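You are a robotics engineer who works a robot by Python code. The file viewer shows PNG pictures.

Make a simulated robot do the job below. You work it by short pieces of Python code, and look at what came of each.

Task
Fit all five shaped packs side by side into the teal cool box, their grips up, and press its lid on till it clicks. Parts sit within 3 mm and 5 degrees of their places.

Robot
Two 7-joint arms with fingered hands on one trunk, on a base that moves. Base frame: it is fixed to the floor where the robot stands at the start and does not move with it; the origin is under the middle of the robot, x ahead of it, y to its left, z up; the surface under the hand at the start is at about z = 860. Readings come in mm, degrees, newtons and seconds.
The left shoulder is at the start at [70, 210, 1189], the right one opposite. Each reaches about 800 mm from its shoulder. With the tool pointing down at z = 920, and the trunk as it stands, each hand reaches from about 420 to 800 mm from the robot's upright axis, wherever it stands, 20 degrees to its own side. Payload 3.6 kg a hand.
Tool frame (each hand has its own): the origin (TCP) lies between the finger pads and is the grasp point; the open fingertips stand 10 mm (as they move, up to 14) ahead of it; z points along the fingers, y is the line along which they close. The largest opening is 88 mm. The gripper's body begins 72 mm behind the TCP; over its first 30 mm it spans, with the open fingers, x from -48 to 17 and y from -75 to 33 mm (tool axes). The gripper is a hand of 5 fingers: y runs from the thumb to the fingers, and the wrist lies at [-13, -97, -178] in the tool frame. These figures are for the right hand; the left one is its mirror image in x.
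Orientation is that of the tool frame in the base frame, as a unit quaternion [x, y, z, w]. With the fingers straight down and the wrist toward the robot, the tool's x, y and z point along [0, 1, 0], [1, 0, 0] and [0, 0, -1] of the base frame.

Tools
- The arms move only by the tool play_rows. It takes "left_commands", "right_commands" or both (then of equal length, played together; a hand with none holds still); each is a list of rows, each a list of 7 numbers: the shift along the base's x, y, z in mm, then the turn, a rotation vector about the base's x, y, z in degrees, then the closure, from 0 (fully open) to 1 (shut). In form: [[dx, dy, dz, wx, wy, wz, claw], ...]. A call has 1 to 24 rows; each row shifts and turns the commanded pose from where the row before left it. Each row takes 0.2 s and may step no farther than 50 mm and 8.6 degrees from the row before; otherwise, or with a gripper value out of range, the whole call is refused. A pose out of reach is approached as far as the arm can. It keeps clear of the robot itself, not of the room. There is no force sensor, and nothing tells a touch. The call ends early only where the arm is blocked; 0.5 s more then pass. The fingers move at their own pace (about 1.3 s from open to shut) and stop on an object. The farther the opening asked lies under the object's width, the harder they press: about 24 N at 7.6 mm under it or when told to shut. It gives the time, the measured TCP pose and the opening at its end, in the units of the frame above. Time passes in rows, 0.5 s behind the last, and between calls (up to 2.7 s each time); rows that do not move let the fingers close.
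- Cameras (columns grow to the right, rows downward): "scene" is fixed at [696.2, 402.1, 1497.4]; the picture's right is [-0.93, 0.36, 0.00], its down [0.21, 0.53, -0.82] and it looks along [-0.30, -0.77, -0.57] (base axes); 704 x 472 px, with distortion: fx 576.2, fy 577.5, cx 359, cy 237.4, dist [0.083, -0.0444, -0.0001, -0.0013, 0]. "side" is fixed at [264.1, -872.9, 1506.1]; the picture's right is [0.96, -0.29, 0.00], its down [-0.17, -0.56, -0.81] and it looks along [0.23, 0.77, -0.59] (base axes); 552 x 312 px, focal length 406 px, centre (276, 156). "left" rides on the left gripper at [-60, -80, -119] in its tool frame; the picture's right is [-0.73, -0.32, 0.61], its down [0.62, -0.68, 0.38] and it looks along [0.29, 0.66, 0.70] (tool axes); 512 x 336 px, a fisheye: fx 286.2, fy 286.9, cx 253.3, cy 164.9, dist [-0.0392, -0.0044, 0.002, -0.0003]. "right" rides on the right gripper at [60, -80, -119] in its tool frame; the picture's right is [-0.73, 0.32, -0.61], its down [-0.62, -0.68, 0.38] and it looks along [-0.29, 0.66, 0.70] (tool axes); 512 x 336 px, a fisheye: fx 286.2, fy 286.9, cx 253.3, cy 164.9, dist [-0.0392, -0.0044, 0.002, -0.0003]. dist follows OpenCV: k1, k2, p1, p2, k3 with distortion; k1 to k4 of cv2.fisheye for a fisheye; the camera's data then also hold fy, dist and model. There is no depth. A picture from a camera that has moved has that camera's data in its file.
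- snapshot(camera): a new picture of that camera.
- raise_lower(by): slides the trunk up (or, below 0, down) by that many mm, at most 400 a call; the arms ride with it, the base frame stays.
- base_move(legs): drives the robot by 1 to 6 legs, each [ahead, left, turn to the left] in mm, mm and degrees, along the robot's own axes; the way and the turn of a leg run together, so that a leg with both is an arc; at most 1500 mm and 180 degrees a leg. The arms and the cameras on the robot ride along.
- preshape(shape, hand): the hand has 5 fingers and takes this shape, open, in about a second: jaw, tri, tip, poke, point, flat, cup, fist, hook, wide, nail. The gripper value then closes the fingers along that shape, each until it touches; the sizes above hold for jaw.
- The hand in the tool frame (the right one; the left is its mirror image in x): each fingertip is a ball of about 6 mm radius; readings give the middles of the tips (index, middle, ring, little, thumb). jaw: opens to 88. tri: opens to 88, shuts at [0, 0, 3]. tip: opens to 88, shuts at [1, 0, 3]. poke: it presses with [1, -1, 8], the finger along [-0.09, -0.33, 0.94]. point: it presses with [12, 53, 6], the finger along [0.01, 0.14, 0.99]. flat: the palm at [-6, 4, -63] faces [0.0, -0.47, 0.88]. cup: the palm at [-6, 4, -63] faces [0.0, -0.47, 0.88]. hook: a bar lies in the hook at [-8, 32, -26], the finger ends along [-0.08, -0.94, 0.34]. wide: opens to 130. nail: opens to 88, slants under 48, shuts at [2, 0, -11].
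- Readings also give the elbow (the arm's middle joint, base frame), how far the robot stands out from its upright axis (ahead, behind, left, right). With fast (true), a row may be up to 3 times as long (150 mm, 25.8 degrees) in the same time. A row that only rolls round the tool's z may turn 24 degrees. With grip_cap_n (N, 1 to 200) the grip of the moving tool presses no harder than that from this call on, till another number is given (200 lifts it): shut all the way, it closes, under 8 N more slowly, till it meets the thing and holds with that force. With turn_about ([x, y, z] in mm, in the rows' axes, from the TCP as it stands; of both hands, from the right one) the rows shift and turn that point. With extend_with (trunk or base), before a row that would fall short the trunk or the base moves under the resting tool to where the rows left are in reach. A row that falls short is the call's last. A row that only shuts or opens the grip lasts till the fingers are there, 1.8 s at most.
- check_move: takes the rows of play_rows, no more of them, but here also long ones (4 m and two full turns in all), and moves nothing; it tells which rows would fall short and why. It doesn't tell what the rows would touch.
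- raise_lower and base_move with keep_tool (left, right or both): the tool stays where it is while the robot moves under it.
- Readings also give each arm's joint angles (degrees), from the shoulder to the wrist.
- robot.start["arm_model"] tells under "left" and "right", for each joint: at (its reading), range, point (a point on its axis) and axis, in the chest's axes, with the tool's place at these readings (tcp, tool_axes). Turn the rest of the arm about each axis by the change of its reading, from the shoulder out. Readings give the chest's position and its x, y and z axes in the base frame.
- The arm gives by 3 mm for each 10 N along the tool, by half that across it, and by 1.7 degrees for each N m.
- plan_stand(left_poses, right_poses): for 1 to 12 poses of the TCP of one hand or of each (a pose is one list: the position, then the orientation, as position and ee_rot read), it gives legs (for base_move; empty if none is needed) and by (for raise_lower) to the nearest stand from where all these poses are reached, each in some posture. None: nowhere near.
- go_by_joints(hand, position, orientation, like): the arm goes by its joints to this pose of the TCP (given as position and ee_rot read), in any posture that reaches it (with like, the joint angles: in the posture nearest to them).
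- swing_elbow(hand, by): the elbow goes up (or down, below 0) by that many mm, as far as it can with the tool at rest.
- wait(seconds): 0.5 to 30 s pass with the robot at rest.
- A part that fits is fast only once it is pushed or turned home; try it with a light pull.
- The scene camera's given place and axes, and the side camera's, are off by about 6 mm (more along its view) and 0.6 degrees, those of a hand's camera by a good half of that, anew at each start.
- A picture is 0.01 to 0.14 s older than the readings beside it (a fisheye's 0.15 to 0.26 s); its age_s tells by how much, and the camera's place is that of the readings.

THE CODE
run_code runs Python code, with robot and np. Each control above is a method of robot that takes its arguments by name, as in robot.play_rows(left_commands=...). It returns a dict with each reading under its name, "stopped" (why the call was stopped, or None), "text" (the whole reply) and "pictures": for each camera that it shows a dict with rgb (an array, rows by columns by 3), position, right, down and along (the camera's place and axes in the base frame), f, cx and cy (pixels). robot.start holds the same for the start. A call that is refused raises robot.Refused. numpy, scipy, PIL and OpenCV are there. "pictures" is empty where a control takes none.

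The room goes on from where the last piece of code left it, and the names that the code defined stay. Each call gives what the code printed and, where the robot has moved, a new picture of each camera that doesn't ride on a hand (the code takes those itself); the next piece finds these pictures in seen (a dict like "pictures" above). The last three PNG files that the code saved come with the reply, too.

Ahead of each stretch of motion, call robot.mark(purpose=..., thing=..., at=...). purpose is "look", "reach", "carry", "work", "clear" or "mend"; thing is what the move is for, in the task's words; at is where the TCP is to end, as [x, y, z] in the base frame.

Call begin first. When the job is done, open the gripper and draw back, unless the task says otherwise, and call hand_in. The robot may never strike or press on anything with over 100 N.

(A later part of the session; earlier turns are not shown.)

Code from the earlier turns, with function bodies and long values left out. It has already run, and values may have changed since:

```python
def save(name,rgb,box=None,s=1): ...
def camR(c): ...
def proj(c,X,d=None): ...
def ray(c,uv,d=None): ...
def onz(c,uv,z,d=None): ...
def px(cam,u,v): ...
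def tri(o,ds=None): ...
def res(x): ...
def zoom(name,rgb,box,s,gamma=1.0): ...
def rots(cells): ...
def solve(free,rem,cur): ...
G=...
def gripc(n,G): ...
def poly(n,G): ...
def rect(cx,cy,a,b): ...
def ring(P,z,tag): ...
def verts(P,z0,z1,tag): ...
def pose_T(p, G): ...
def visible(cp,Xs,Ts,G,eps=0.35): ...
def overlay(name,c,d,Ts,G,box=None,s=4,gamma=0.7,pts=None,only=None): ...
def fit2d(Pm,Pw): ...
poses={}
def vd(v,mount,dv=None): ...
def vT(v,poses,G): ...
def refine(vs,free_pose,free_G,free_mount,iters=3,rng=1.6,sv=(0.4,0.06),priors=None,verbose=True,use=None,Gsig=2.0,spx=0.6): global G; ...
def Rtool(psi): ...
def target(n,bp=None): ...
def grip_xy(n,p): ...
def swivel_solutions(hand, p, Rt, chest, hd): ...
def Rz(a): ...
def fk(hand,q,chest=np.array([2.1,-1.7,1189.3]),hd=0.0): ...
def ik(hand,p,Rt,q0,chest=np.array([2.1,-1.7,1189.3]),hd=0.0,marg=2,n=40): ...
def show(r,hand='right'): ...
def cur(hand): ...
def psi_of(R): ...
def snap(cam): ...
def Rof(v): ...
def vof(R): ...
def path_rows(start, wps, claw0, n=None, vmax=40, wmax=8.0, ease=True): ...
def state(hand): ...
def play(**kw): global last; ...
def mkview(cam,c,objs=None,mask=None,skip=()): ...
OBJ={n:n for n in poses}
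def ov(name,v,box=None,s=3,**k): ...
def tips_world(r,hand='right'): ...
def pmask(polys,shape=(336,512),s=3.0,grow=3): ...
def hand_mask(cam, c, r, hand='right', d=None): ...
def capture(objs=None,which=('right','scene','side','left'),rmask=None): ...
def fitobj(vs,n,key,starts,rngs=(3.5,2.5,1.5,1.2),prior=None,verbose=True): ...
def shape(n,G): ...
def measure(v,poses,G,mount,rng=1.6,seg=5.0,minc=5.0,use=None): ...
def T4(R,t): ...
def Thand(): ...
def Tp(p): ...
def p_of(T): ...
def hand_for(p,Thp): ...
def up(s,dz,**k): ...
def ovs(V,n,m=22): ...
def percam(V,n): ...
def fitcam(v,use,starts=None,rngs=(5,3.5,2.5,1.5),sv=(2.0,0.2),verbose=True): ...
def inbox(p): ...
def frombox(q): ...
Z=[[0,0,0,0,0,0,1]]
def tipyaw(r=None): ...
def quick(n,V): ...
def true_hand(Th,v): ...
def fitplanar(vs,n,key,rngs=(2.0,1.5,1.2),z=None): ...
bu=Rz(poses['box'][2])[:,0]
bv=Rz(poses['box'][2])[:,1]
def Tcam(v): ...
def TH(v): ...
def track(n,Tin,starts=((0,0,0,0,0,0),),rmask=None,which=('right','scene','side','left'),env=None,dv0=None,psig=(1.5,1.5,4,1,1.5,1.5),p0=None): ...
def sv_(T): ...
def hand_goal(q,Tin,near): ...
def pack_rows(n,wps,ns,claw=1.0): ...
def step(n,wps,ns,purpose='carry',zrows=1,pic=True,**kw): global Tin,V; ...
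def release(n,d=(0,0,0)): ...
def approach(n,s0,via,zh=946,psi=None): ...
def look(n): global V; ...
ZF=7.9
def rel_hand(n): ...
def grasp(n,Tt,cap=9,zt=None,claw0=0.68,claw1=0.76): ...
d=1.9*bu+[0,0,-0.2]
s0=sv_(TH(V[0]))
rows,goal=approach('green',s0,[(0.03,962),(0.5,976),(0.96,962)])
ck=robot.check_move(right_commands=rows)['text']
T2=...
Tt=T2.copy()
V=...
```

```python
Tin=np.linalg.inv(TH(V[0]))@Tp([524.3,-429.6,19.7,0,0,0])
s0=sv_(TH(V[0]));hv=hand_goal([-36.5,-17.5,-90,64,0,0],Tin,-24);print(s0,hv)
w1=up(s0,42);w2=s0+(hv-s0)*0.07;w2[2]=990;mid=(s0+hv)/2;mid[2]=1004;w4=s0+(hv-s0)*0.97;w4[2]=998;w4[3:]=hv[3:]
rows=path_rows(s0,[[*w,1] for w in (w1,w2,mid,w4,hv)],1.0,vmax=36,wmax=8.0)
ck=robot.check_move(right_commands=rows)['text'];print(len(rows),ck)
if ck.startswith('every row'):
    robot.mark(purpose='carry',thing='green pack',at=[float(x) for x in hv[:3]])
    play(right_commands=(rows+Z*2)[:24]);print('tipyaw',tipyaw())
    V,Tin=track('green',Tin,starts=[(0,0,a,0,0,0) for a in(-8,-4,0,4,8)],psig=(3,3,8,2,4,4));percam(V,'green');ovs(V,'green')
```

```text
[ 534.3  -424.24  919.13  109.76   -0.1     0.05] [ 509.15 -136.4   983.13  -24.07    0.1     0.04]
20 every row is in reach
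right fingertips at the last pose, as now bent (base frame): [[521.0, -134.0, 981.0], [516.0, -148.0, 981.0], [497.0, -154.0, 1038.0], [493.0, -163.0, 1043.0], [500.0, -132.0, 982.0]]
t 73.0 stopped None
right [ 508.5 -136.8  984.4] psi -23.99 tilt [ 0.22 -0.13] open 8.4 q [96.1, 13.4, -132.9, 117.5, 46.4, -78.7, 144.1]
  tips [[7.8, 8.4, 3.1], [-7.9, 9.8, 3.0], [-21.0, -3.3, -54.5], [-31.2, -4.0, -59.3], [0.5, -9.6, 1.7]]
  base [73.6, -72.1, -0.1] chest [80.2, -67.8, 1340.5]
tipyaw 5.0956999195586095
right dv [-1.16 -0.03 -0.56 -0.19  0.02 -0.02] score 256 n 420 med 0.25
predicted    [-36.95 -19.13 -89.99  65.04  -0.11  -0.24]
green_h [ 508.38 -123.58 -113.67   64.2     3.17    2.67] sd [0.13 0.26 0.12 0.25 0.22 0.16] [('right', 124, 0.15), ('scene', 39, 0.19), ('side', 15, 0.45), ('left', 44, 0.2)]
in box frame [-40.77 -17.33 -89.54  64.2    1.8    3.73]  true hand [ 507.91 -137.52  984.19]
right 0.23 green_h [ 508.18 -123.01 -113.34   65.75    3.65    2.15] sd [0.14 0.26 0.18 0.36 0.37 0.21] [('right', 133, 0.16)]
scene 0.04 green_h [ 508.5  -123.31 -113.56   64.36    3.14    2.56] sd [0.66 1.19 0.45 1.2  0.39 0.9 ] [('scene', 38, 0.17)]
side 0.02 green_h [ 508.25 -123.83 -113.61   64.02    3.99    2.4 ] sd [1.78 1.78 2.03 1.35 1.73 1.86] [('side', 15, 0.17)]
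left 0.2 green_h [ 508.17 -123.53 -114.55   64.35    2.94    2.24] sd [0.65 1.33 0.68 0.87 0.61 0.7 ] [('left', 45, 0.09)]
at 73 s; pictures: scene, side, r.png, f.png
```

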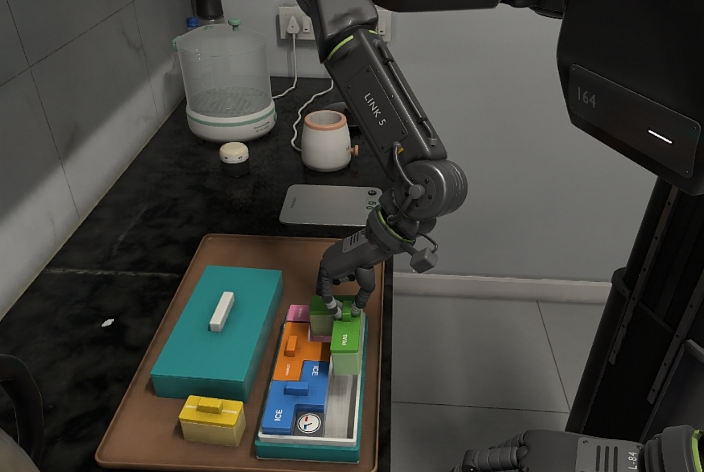

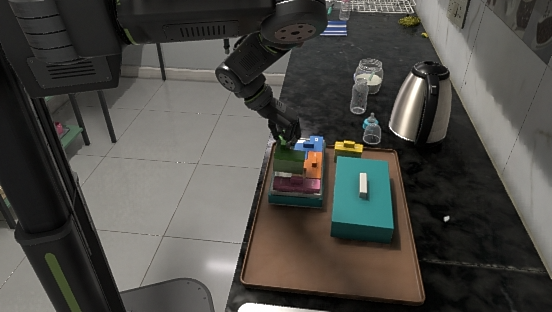

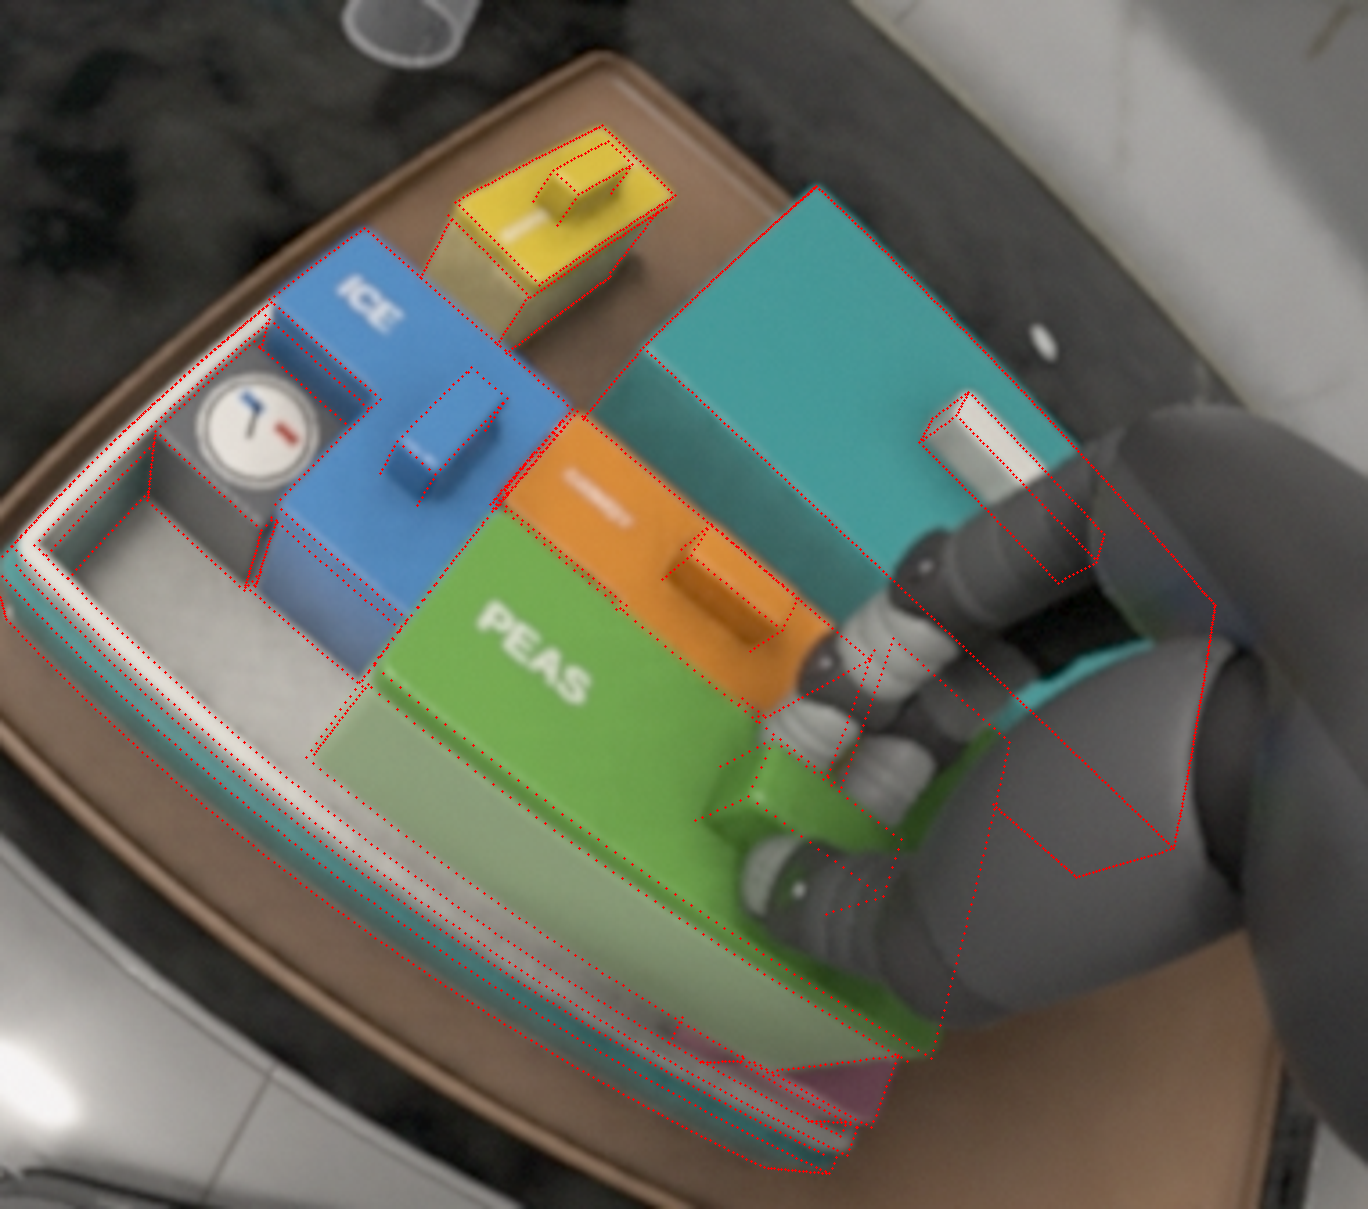

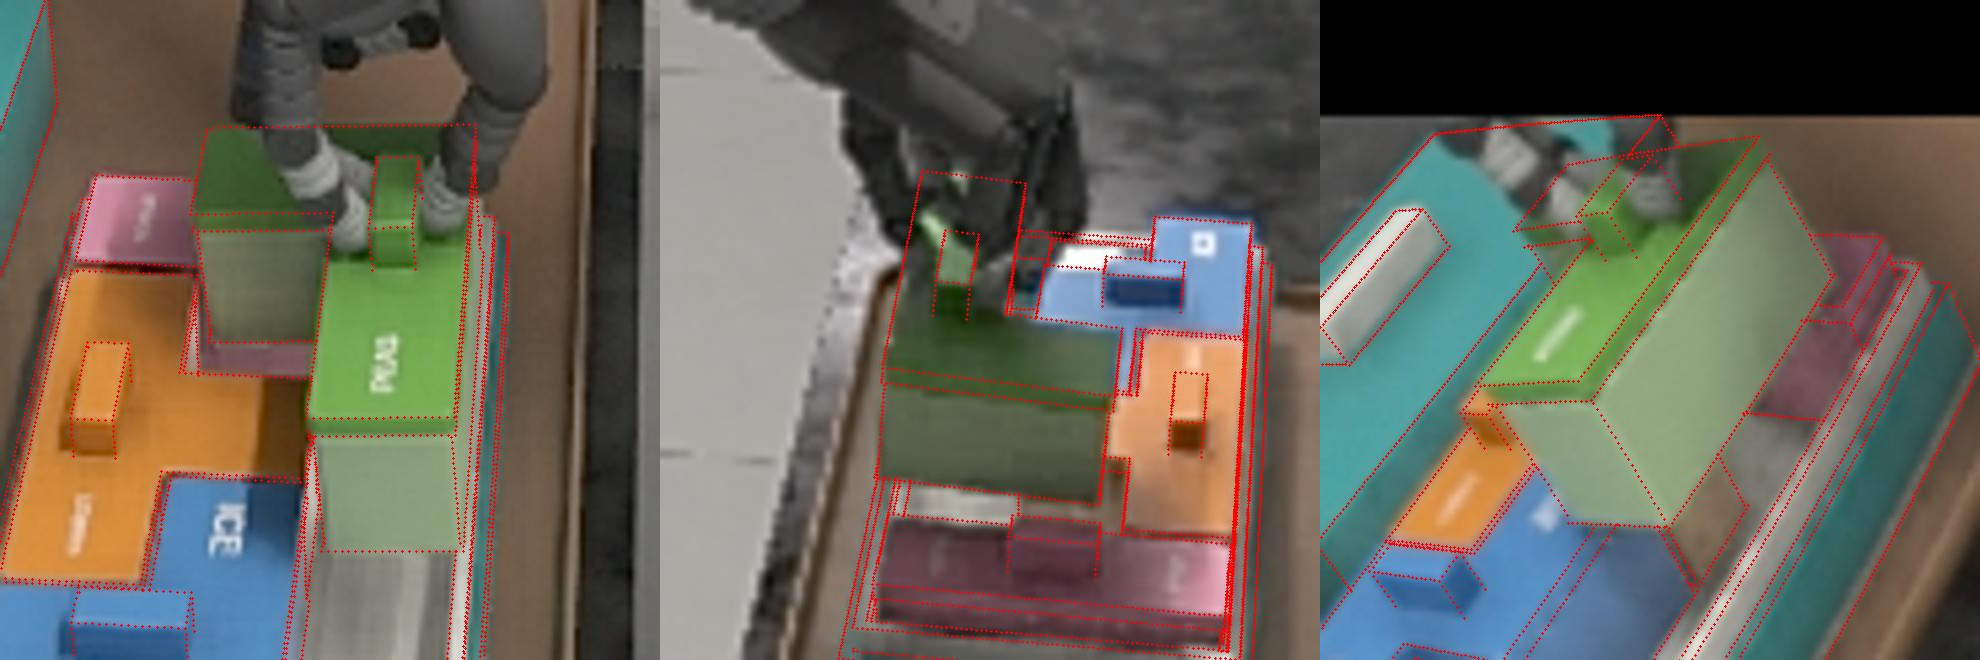

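```python
rows,h=pack_rows('green',[[-36.5,-17.5,-90,56,0,0],[-36,-17.5,-90,ZF,0,0]],[3,5])
ck=robot.check_move(right_commands=rows)['text'];print(ck)
if ck.startswith('every row'): step('green',[[-36.5,-17.5,-90,56,0,0]],[3])
```

```text
hand to [ 509.54 -136.56  928.5   -24.52   -3.28   -2.78]
every row is in reach
right fingertips at the last pose, as now bent (base frame): [[523.0, -133.0, 926.0], [518.0, -147.0, 927.0], [497.0, -150.0, 984.0], [492.0, -159.0, 988.0], [503.0, -132.0, 926.0]]
hand to [ 509.09 -136.35  976.6   -24.52   -3.28   -2.78]
t 74.7 stopped None
right [ 510.7 -135.4  977.4] psi -24.38 tilt [-2.9  -2.69] open 8.4 q [95.5, 9.2, -134.9, 115.5, 46.5, -81.4, 146.5]
  tips [[7.8, 8.4, 3.1], [-7.9, 9.8, 3.0], [-21.0, -3.3, -54.5], [-31.2, -4.0, -59.3], [0.5, -9.6, 1.7]]
  base [73.6, -72.1, -0.1] chest [81.6, -66.5, 1340.2]
right dv [ 1.07 -0.25 -1.2  -0.12  0.01  0.01] score 278 n 446 med 0.24
predicted    [-34.89 -17.16 -90.    55.76  -0.07   0.26]
green_h [ 513.42 -125.08 -114.22   56.6     0.52    0.29] sd [0.14 0.24 0.14 0.25 0.24 0.17] [('right', 135, 0.16), ('scene', 42, 0.38), ('side', 16, 0.52), ('left', 47, 0.37)]
in box frame [-35.55 -16.64 -90.1   56.6    0.35   0.48]  true hand [ 510.95 -136.75  976.37]
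at 75 s; pictures: scene, side, r.png, f.png
```

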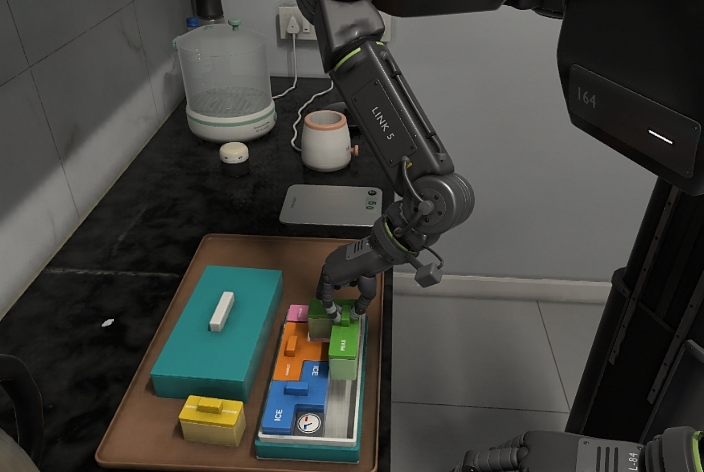

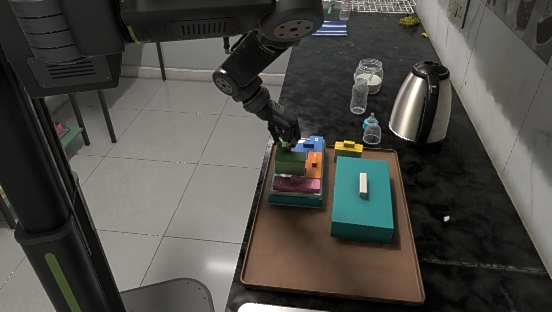

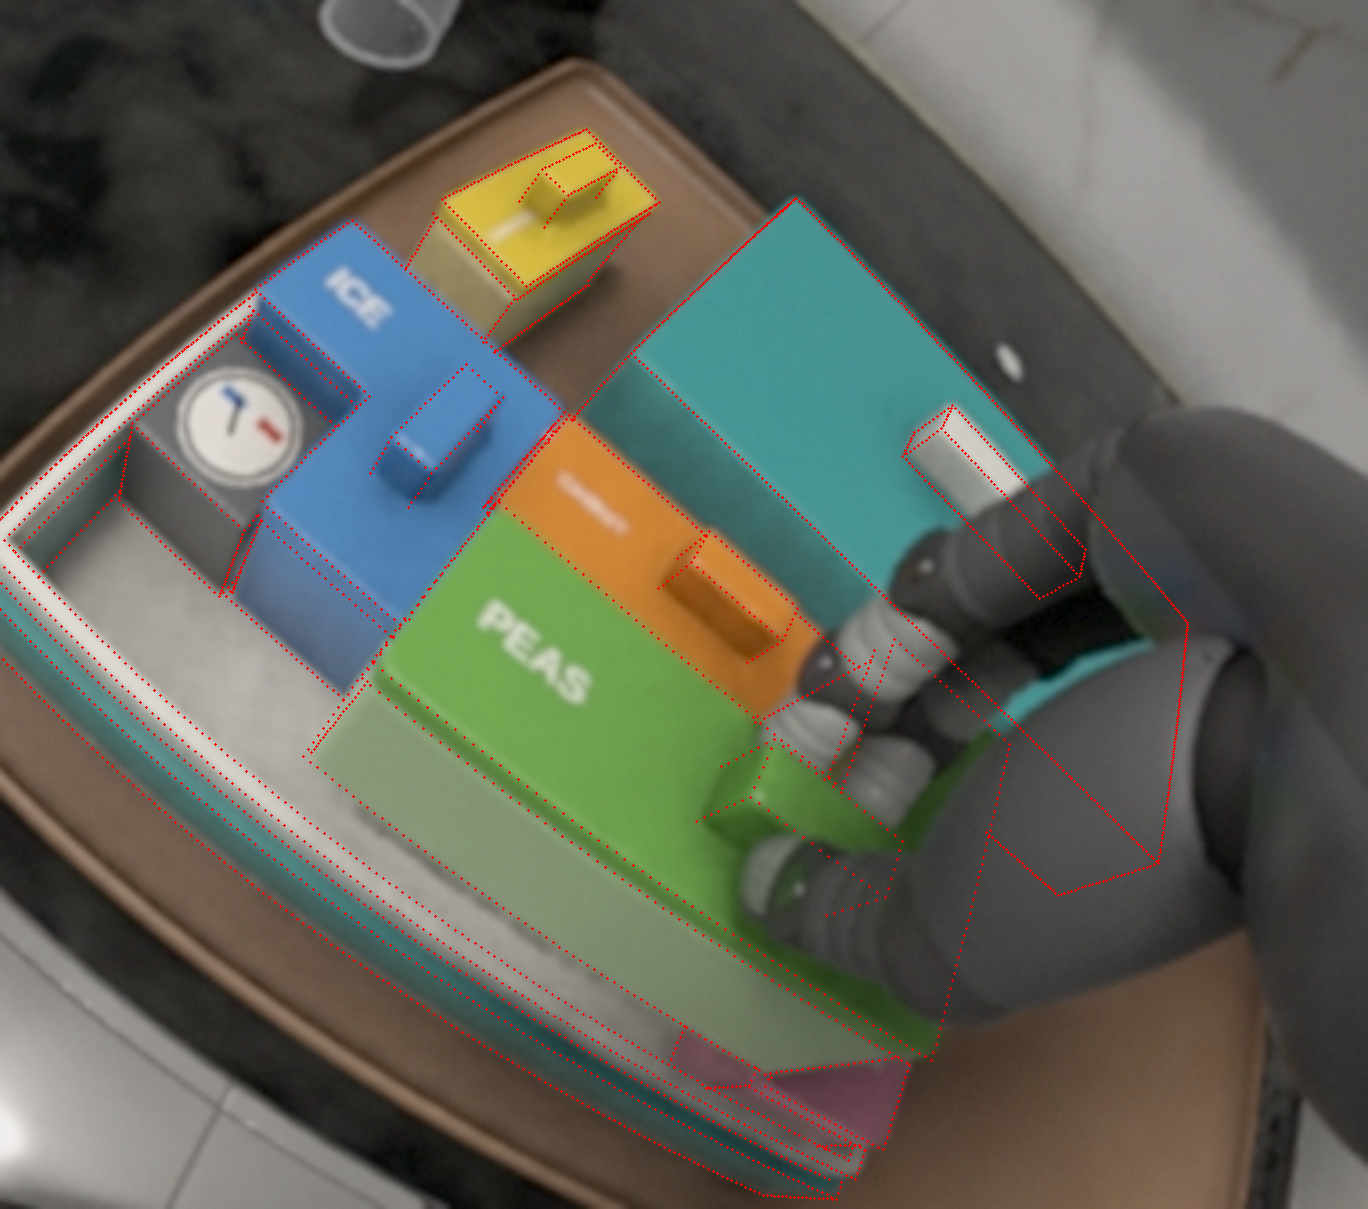

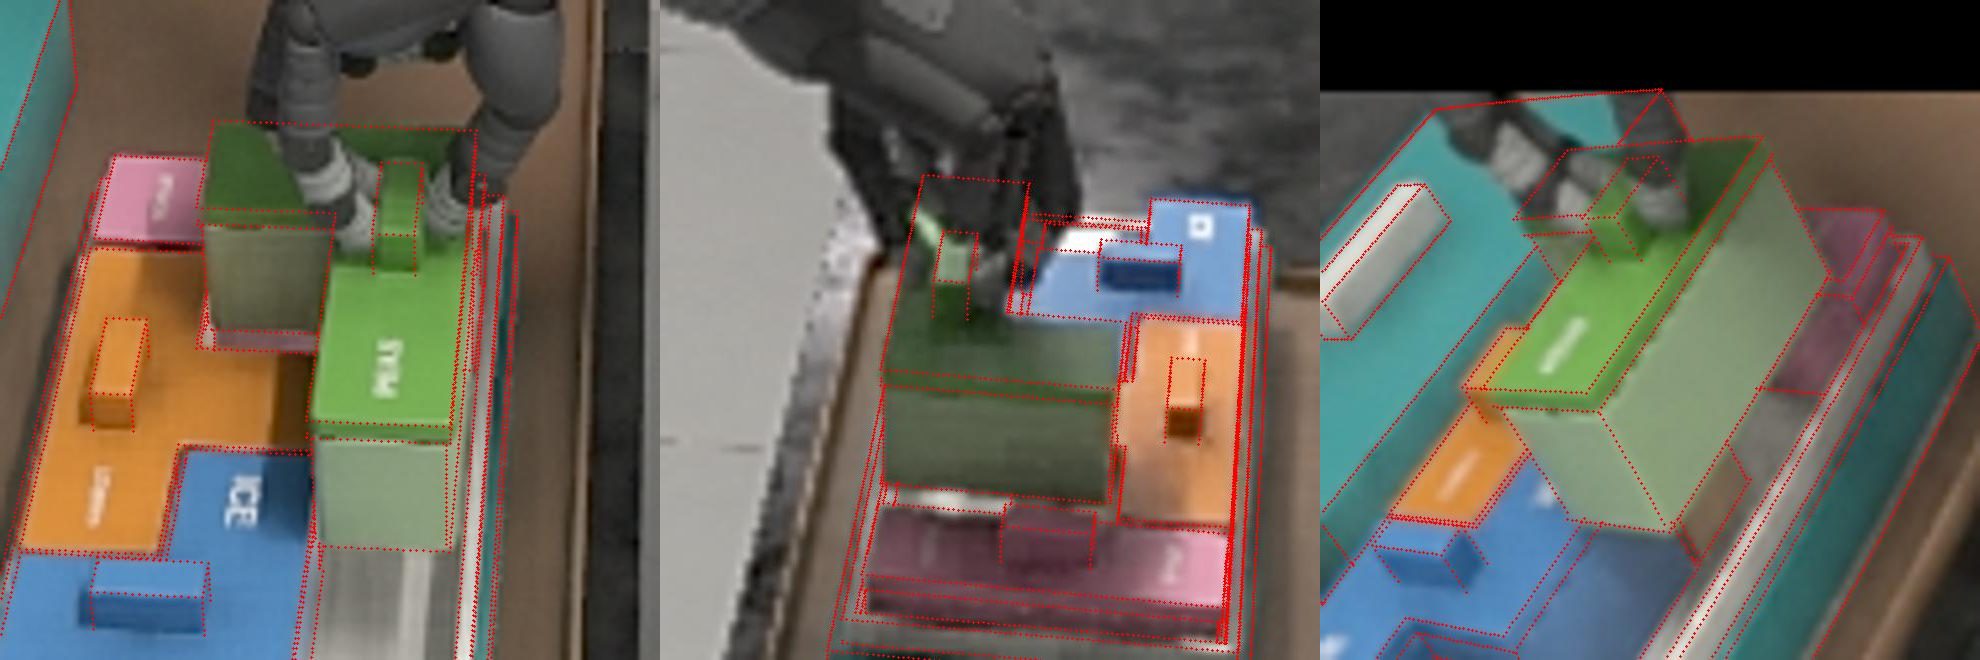

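```python
step('green',[[-36.2,-17.3,-90,52,0,0],[-36.0,-17.4,-90,43.5,0,0]],[1,1],pic=False)
q=inbox(poses['green_h'])
if abs(q[3]-43.5)<2 and abs(q[2]+90)<1.2 and abs(q[0]+36)<1.8 and np.abs(q[4:]).max()<1.3:
    step('green',[[-35.6,-17.5,-90,40.5,0,0],[-35.8,-17.5,-90,31,0,0]],[1,1])
else: ovs(V,'green')
```

```text
hand to [ 509.97 -136.77  963.36  -24.4    -3.75   -2.82]
t 75.5 stopped None
right [ 509.2 -136.2  962.3] psi -24.51 tilt [-3.77 -2.83] open 8.4 q [93.9, 7.4, -136.6, 113.6, 45.7, -81.1, 147.7]
  tips [[7.8, 8.4, 3.1], [-7.9, 9.8, 3.0], [-21.0, -3.3, -54.5], [-31.2, -4.0, -59.3], [0.5, -9.6, 1.7]]
  base [73.6, -72.1, -0.1] chest [80.6, -67.2, 1341.3]
right dv [-1.01 -0.39  1.57 -0.18  0.07 -0.06] score 323 n 508 med 0.26
predicted    [-36.53 -18.3  -90.16  45.13  -0.19  -0.03]
green_h [ 512.03 -125.89 -114.23   44.8     0.1     0.1 ] sd [0.14 0.26 0.15 0.31 0.28 0.17] [('right', 137, 0.16), ('scene', 35, 0.29), ('side', 11, 0.81), ('left', 43, 0.49)]
in box frame [-36.48 -17.95 -90.1   44.8    0.06   0.13]  true hand [ 509.13 -137.19  965.02]
hand to [ 509.87 -136.96  951.24  -24.45   -4.04   -2.86]
t 76.4 stopped None
right [ 510.3 -136.3  948.7] psi -24.51 tilt [-3.77 -2.83] open 8.4 q [92.2, 6.5, -137.8, 111.4, 44.7, -80.1, 148.3]
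  tips [[7.8, 8.4, 3.1], [-7.9, 9.8, 3.0], [-21.0, -3.3, -54.5], [-31.2, -4.0, -59.3], [0.5, -9.6, 1.7]]
  base [73.6, -72.1, -0.1] chest [80.6, -67.1, 1340.9]
right dv [ 0.16 -0.68  0.93 -0.1   0.05 -0.03] score 339 n 562 med 0.27
predicted    [-35.6  -17.39 -90.06  30.14   0.04   0.08]
green_h [ 513.5  -126.74 -114.65   30.3    -1.18   -0.5 ] sd [0.16 0.29 0.17 0.29 0.32 0.18] [('right', 129, 0.08), ('scene', 23, 0.52), ('side', 10, 0.96), ('left', 34, 0.42)]
in box frame [-34.79 -18.12 -90.52  30.3   -0.88  -0.94]  true hand [ 510.14 -137.01  950.37]
at 76 s; pictures: scene, side, r.png, f.png
```

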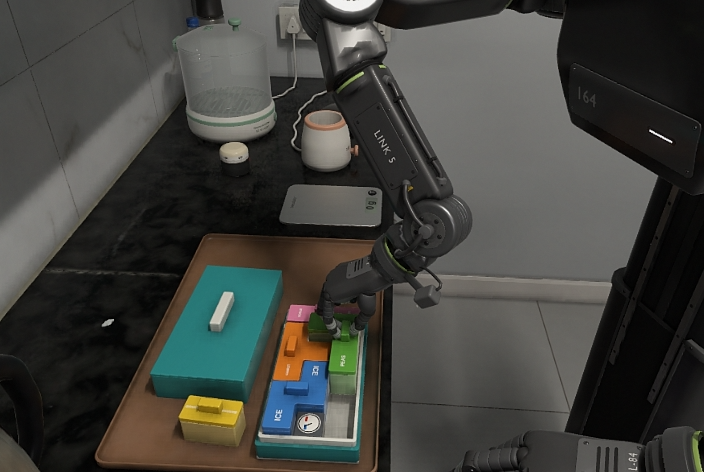

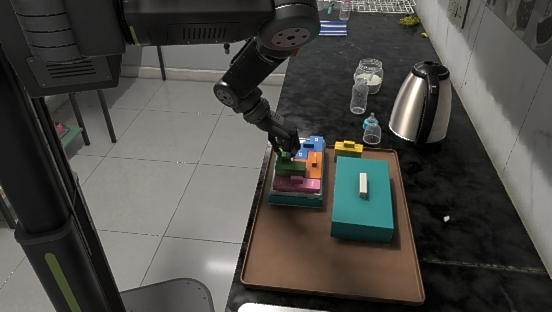

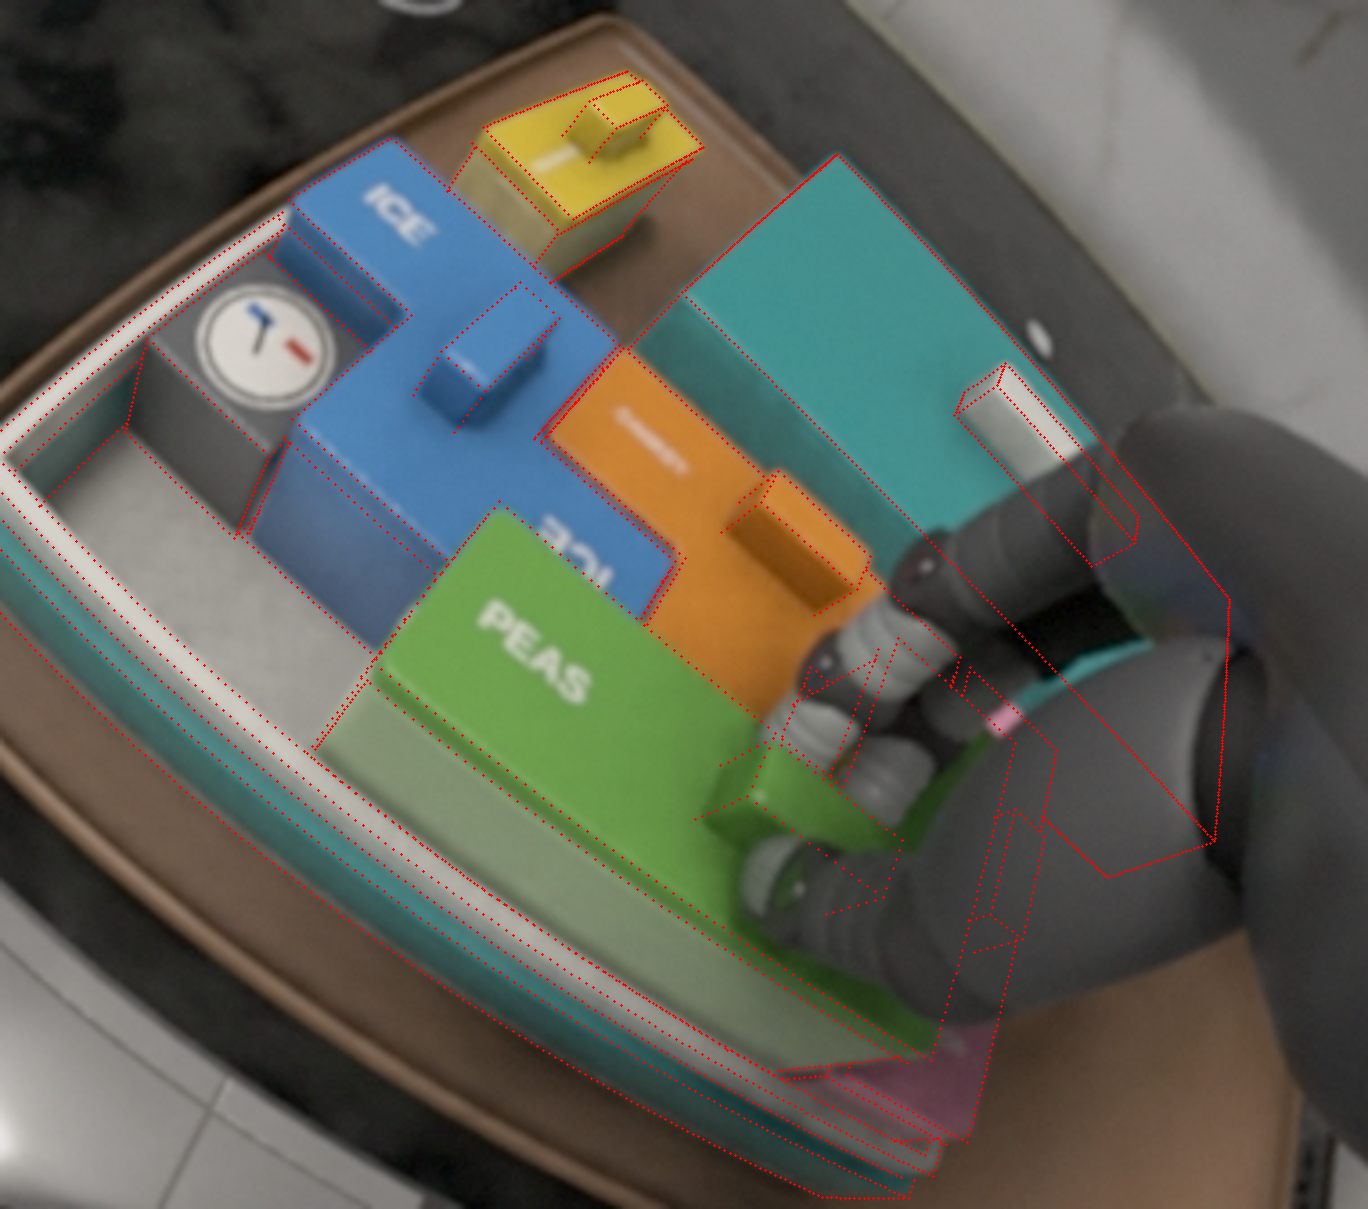

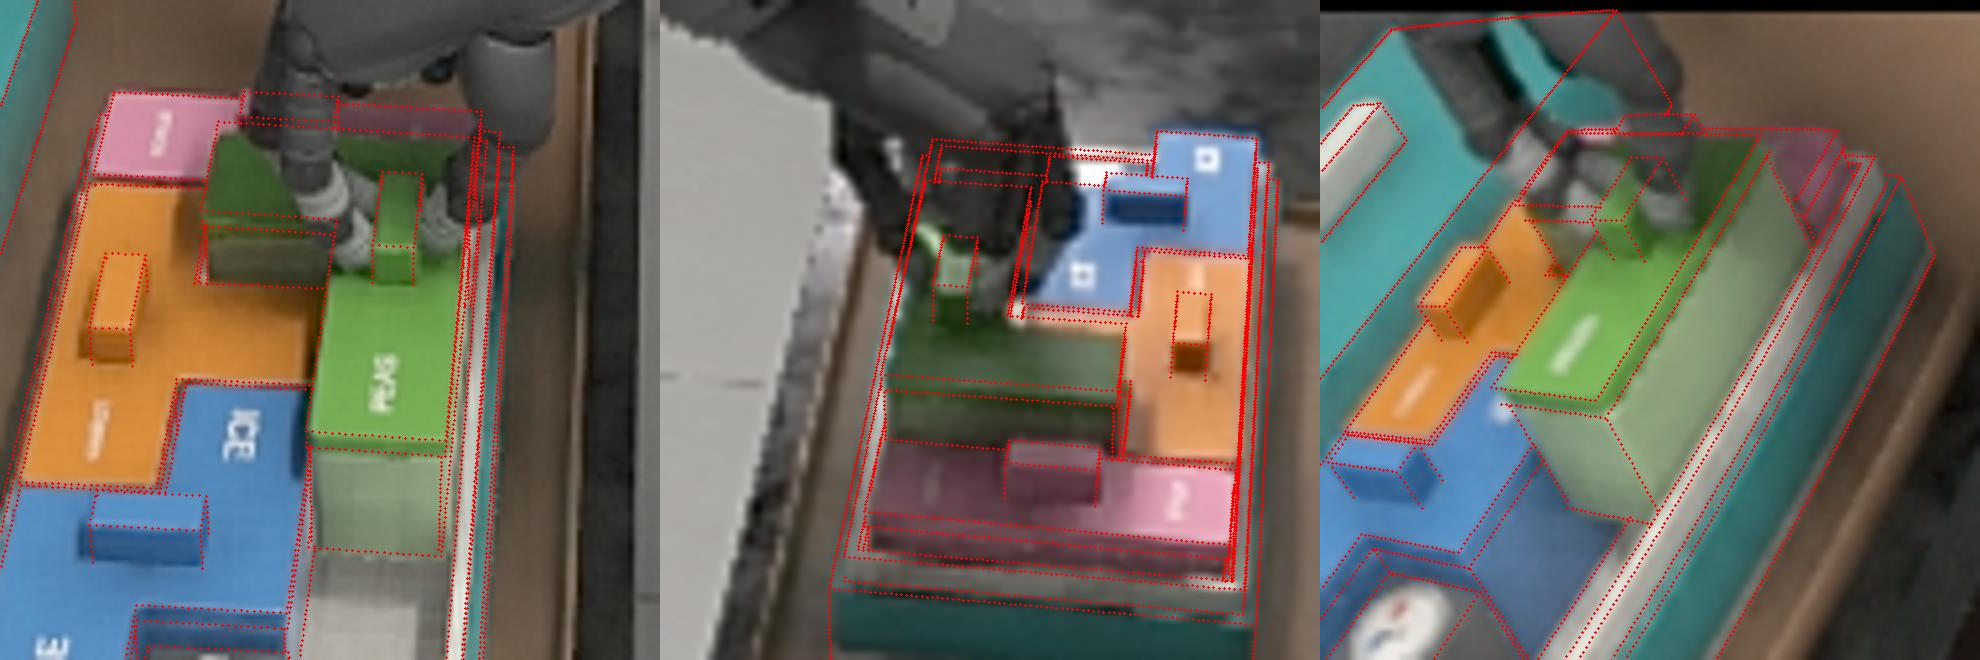

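```python
Tin=np.linalg.inv(TH(V[0]))@Tp(frombox(np.array([-35.4,-17.6,-90.15,30.1,-0.1,-0.1])))
step('green',[[-35.8,-17.8,-90,17,0,0],[-35.9,-18.3,-90,ZF,0,0]],[2,2],psig=(1.5,1.5,3,1,0.4,0.4))
```

```text
hand to [ 509.47 -137.58  928.15  -24.37   -3.83   -2.75]
t 77.8 stopped None
right [ 509.  -135.3  927.9] psi -24.45 tilt [-3.77 -2.83] open 7.3 q [88.8, 5.7, -138.7, 108.2, 42.6, -79.6, 148.7]
  tips [[8.1, 9.2, 3.4], [-6.9, 10.8, 3.5], [-20.8, -2.3, -55.3], [-31.2, -4.0, -59.3], [0.5, -9.6, 1.7]]
  base [73.6, -72.1, -0.1] chest [80.2, -67.5, 1340.6]
right dv [ 0.91 -0.9  -0.55 -0.07  0.06 -0.05] score 344 n 642 med 0.31
predicted    [-36.31 -17.8  -90.18   7.47  -0.05  -0.1 ]
green_h [ 512.66 -125.8  -113.39    7.14   -0.18   -0.48] sd [0.31 0.34 0.2  0.32 0.31 0.28] [('right', 95, 0.16), ('scene', 22, 0.14), ('side', 3, 0.39), ('left', 27, 0.2)]
in box frame [-35.95 -17.61 -89.26   7.14   0.03  -0.51]  true hand [ 509.2  -136.87  927.73]
at 78 s; pictures: scene, side, r.png, f.png
```

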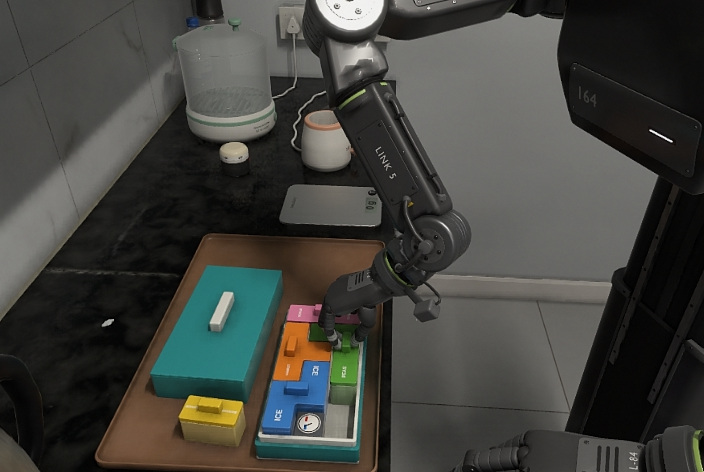

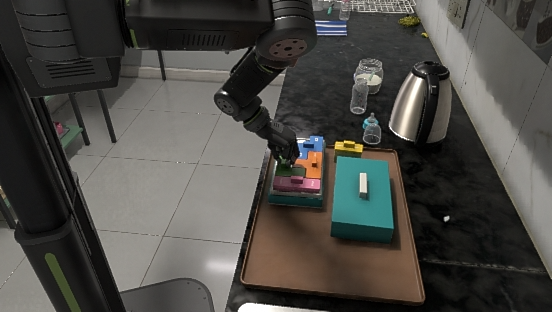

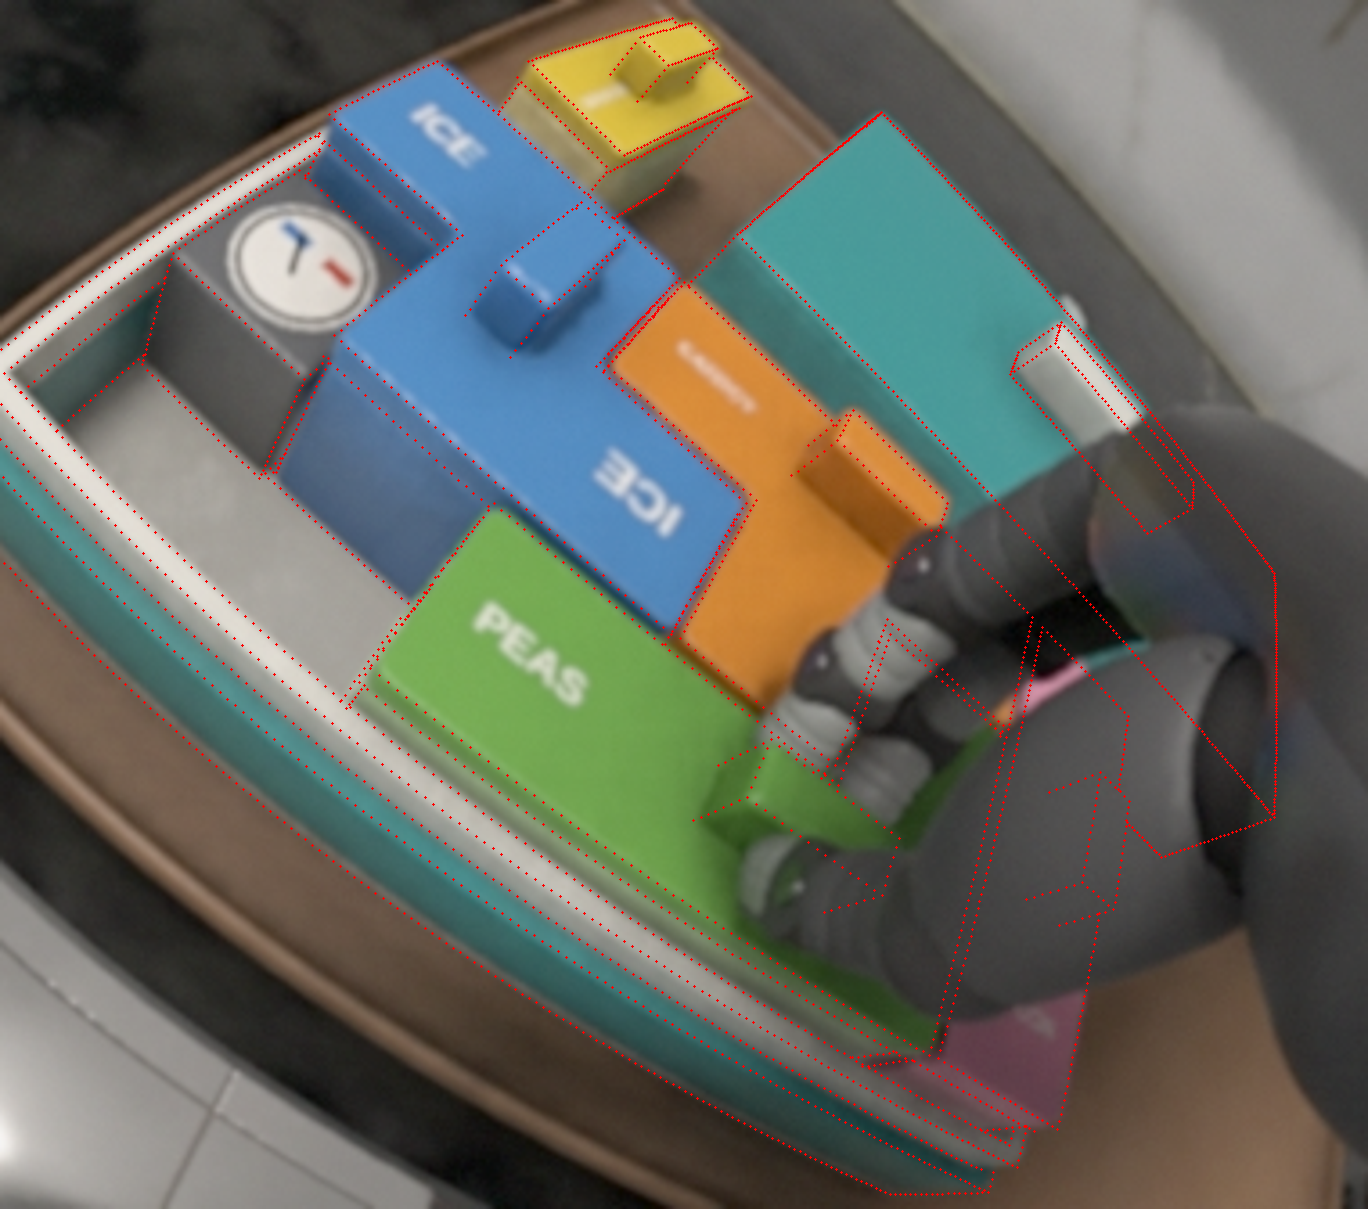

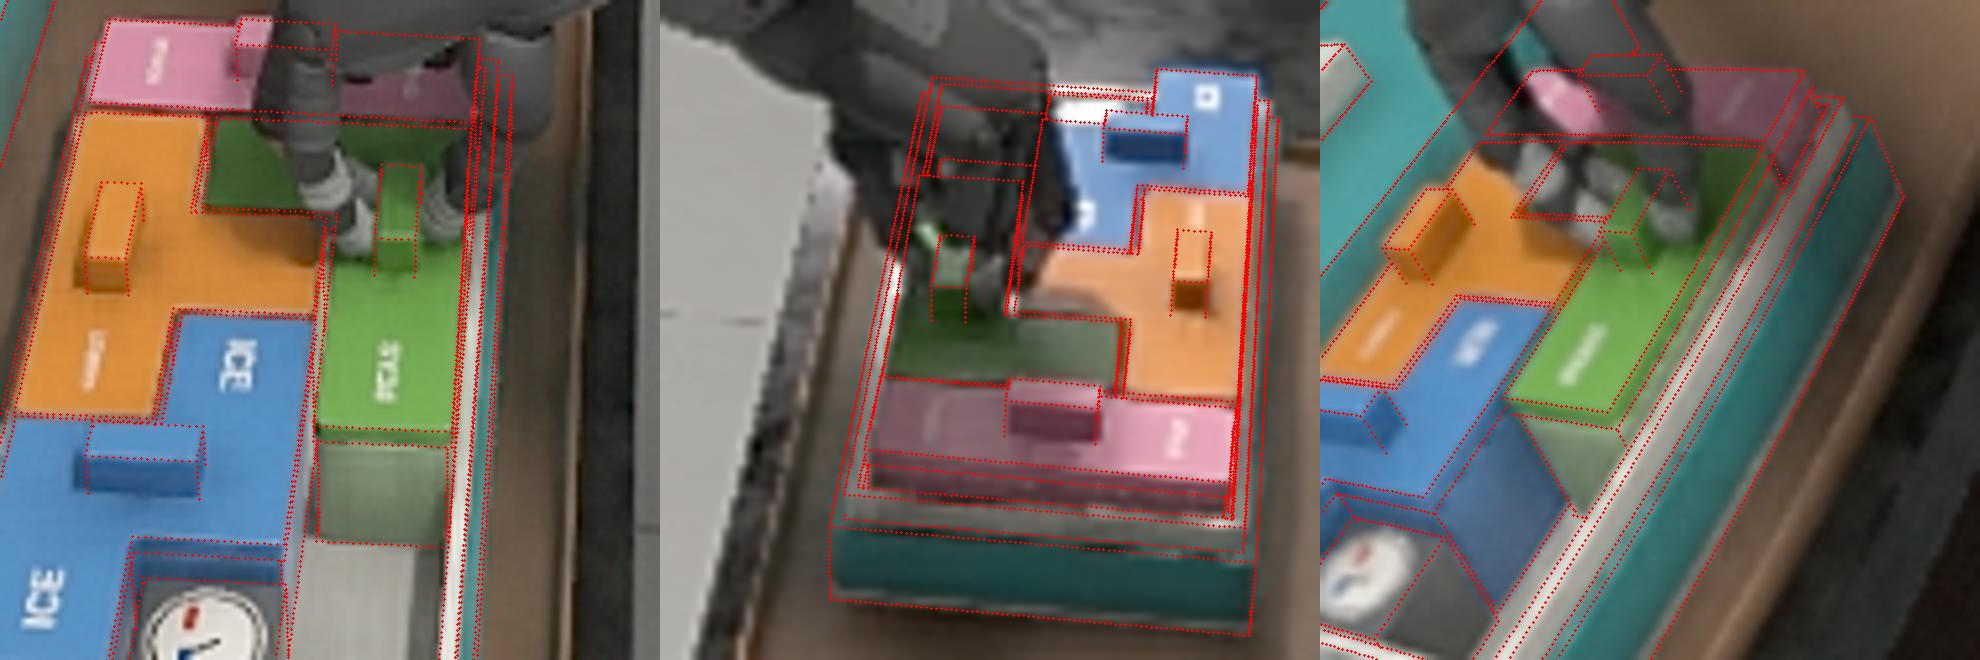

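```python
d=-0.8*bv+[0,0,0.3];s0=sv_(TH(V[0]));s0[:3]+=d+[0,0,10]
play(right_commands=release('green',d))
poses['green_in']=frombox(np.array([-36,-18,-89.5,7.7,0,0]));OBJ['green']='green_in'
rows,goal=approach('yellow',s0,[(0.04,961),(0.5,972),(0.95,961)])
ck=robot.check_move(right_commands=rows)['text'];print(len(rows),ck)
if ck.startswith('every row'):
    robot.mark(purpose='reach',thing='yellow pack',at=[float(x) for x in goal[:3]])
    play(right_commands=rows)
    Tt=look('yellow');T2=rel_hand('yellow')
```

```text
t 79.9 stopped None
right [ 509.6 -136.2  937.4] psi -24.45 tilt [-3.77 -2.83] open 24.9 q [90.9, 6.0, -138.7, 110.3, 43.7, -79.6, 149.1]
  tips [[7.6, 18.2, 3.5], [-7.3, 19.3, 2.1], [-20.9, -5.8, -46.9], [-31.3, -7.0, -51.1], [0.0, -20.6, 3.0]]
  base [73.6, -72.1, -0.1] chest [80.6, -66.1, 1338.4]
13 every row is in reach
right fingertips at the last pose, as now bent (base frame): [[701.0, -80.0, 943.0], [714.0, -87.0, 943.0], [714.0, -116.0, 993.0], [722.0, -122.0, 998.0], [688.0, -119.0, 943.0]]
t 83.0 stopped None
right [ 699.2 -100.2  944.9] psi 60.34 tilt [0.29 0.64] open 25.7 q [74.0, 15.8, -105.4, 52.1, 114.8, -32.8, -39.2]
  tips [[7.9, 19.9, 3.1], [-6.8, 20.1, 2.6], [-20.9, -5.8, -46.9], [-31.3, -7.0, -51.1], [0.0, -20.6, 3.0]]
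  base [73.6, -72.1, -0.1] chest [81.0, -66.6, 1338.3]
right dv [-1.15  0.26 -0.56  0.35 -0.1   0.04] score 145 n 306 med 0.37
orange_in [ 579.39 -155.06 -114.36    7.58   -0.     -0.01] sd [0.14 0.11 0.24 0.21 0.05 0.05] [('right', 28, 0.14), ('scene', 34, 0.11), ('side', 13, 0.36), ('left', 21, 0.15)]
    orange in box [ 36.91 -17.04 -90.23   7.58  -0.    -0.01]
pink_in [ 516.01 -207.25  -24.46    7.81   -0.     -0.  ] sd [0.46 0.52 0.45 0.4  0.05 0.05] [('scene', 33, 0.15), ('side', 15, 0.05), ('left', 20, 0.13)]
    pink in box [  0.4  -90.57  -0.34   7.81  -0.    -0.  ]
green_in [ 511.89 -125.95 -113.99    7.01   -0.     -0.  ] sd [0.23 0.41 0.42 0.36 0.05 0.05] [('scene', 42, 0.26), ('side', 12, 0.31), ('left', 38, 0.12)]
    green in box [-36.59 -18.07 -89.87   7.01  -0.    -0.  ]
blue_in [591.82 -82.03 -24.53   7.82  -0.03   0.01] sd [0.1  0.13 0.19 0.18 0.05 0.05] [('right', 58, 0.37), ('scene', 42, 0.17), ('side', 10, 0.32), ('left', 34, 0.23)]
    blue in box [18.41 54.69 -0.41  7.82 -0.03 -0.01]
true hand [ 698.53 -100.    945.76   60.46    0.49    0.37]
right dv [-0.31  0.84  0.04  0.03  0.03 -0.03] score 40 n 74 med 0.22
by yellow [ 699.14 -100.2   945.96   60.39    0.17    0.5 ] reading [ 699.2  -100.2   944.9    60.34    0.29    0.64]
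at 83 s; pictures: scene, side, r.png, s.png
```

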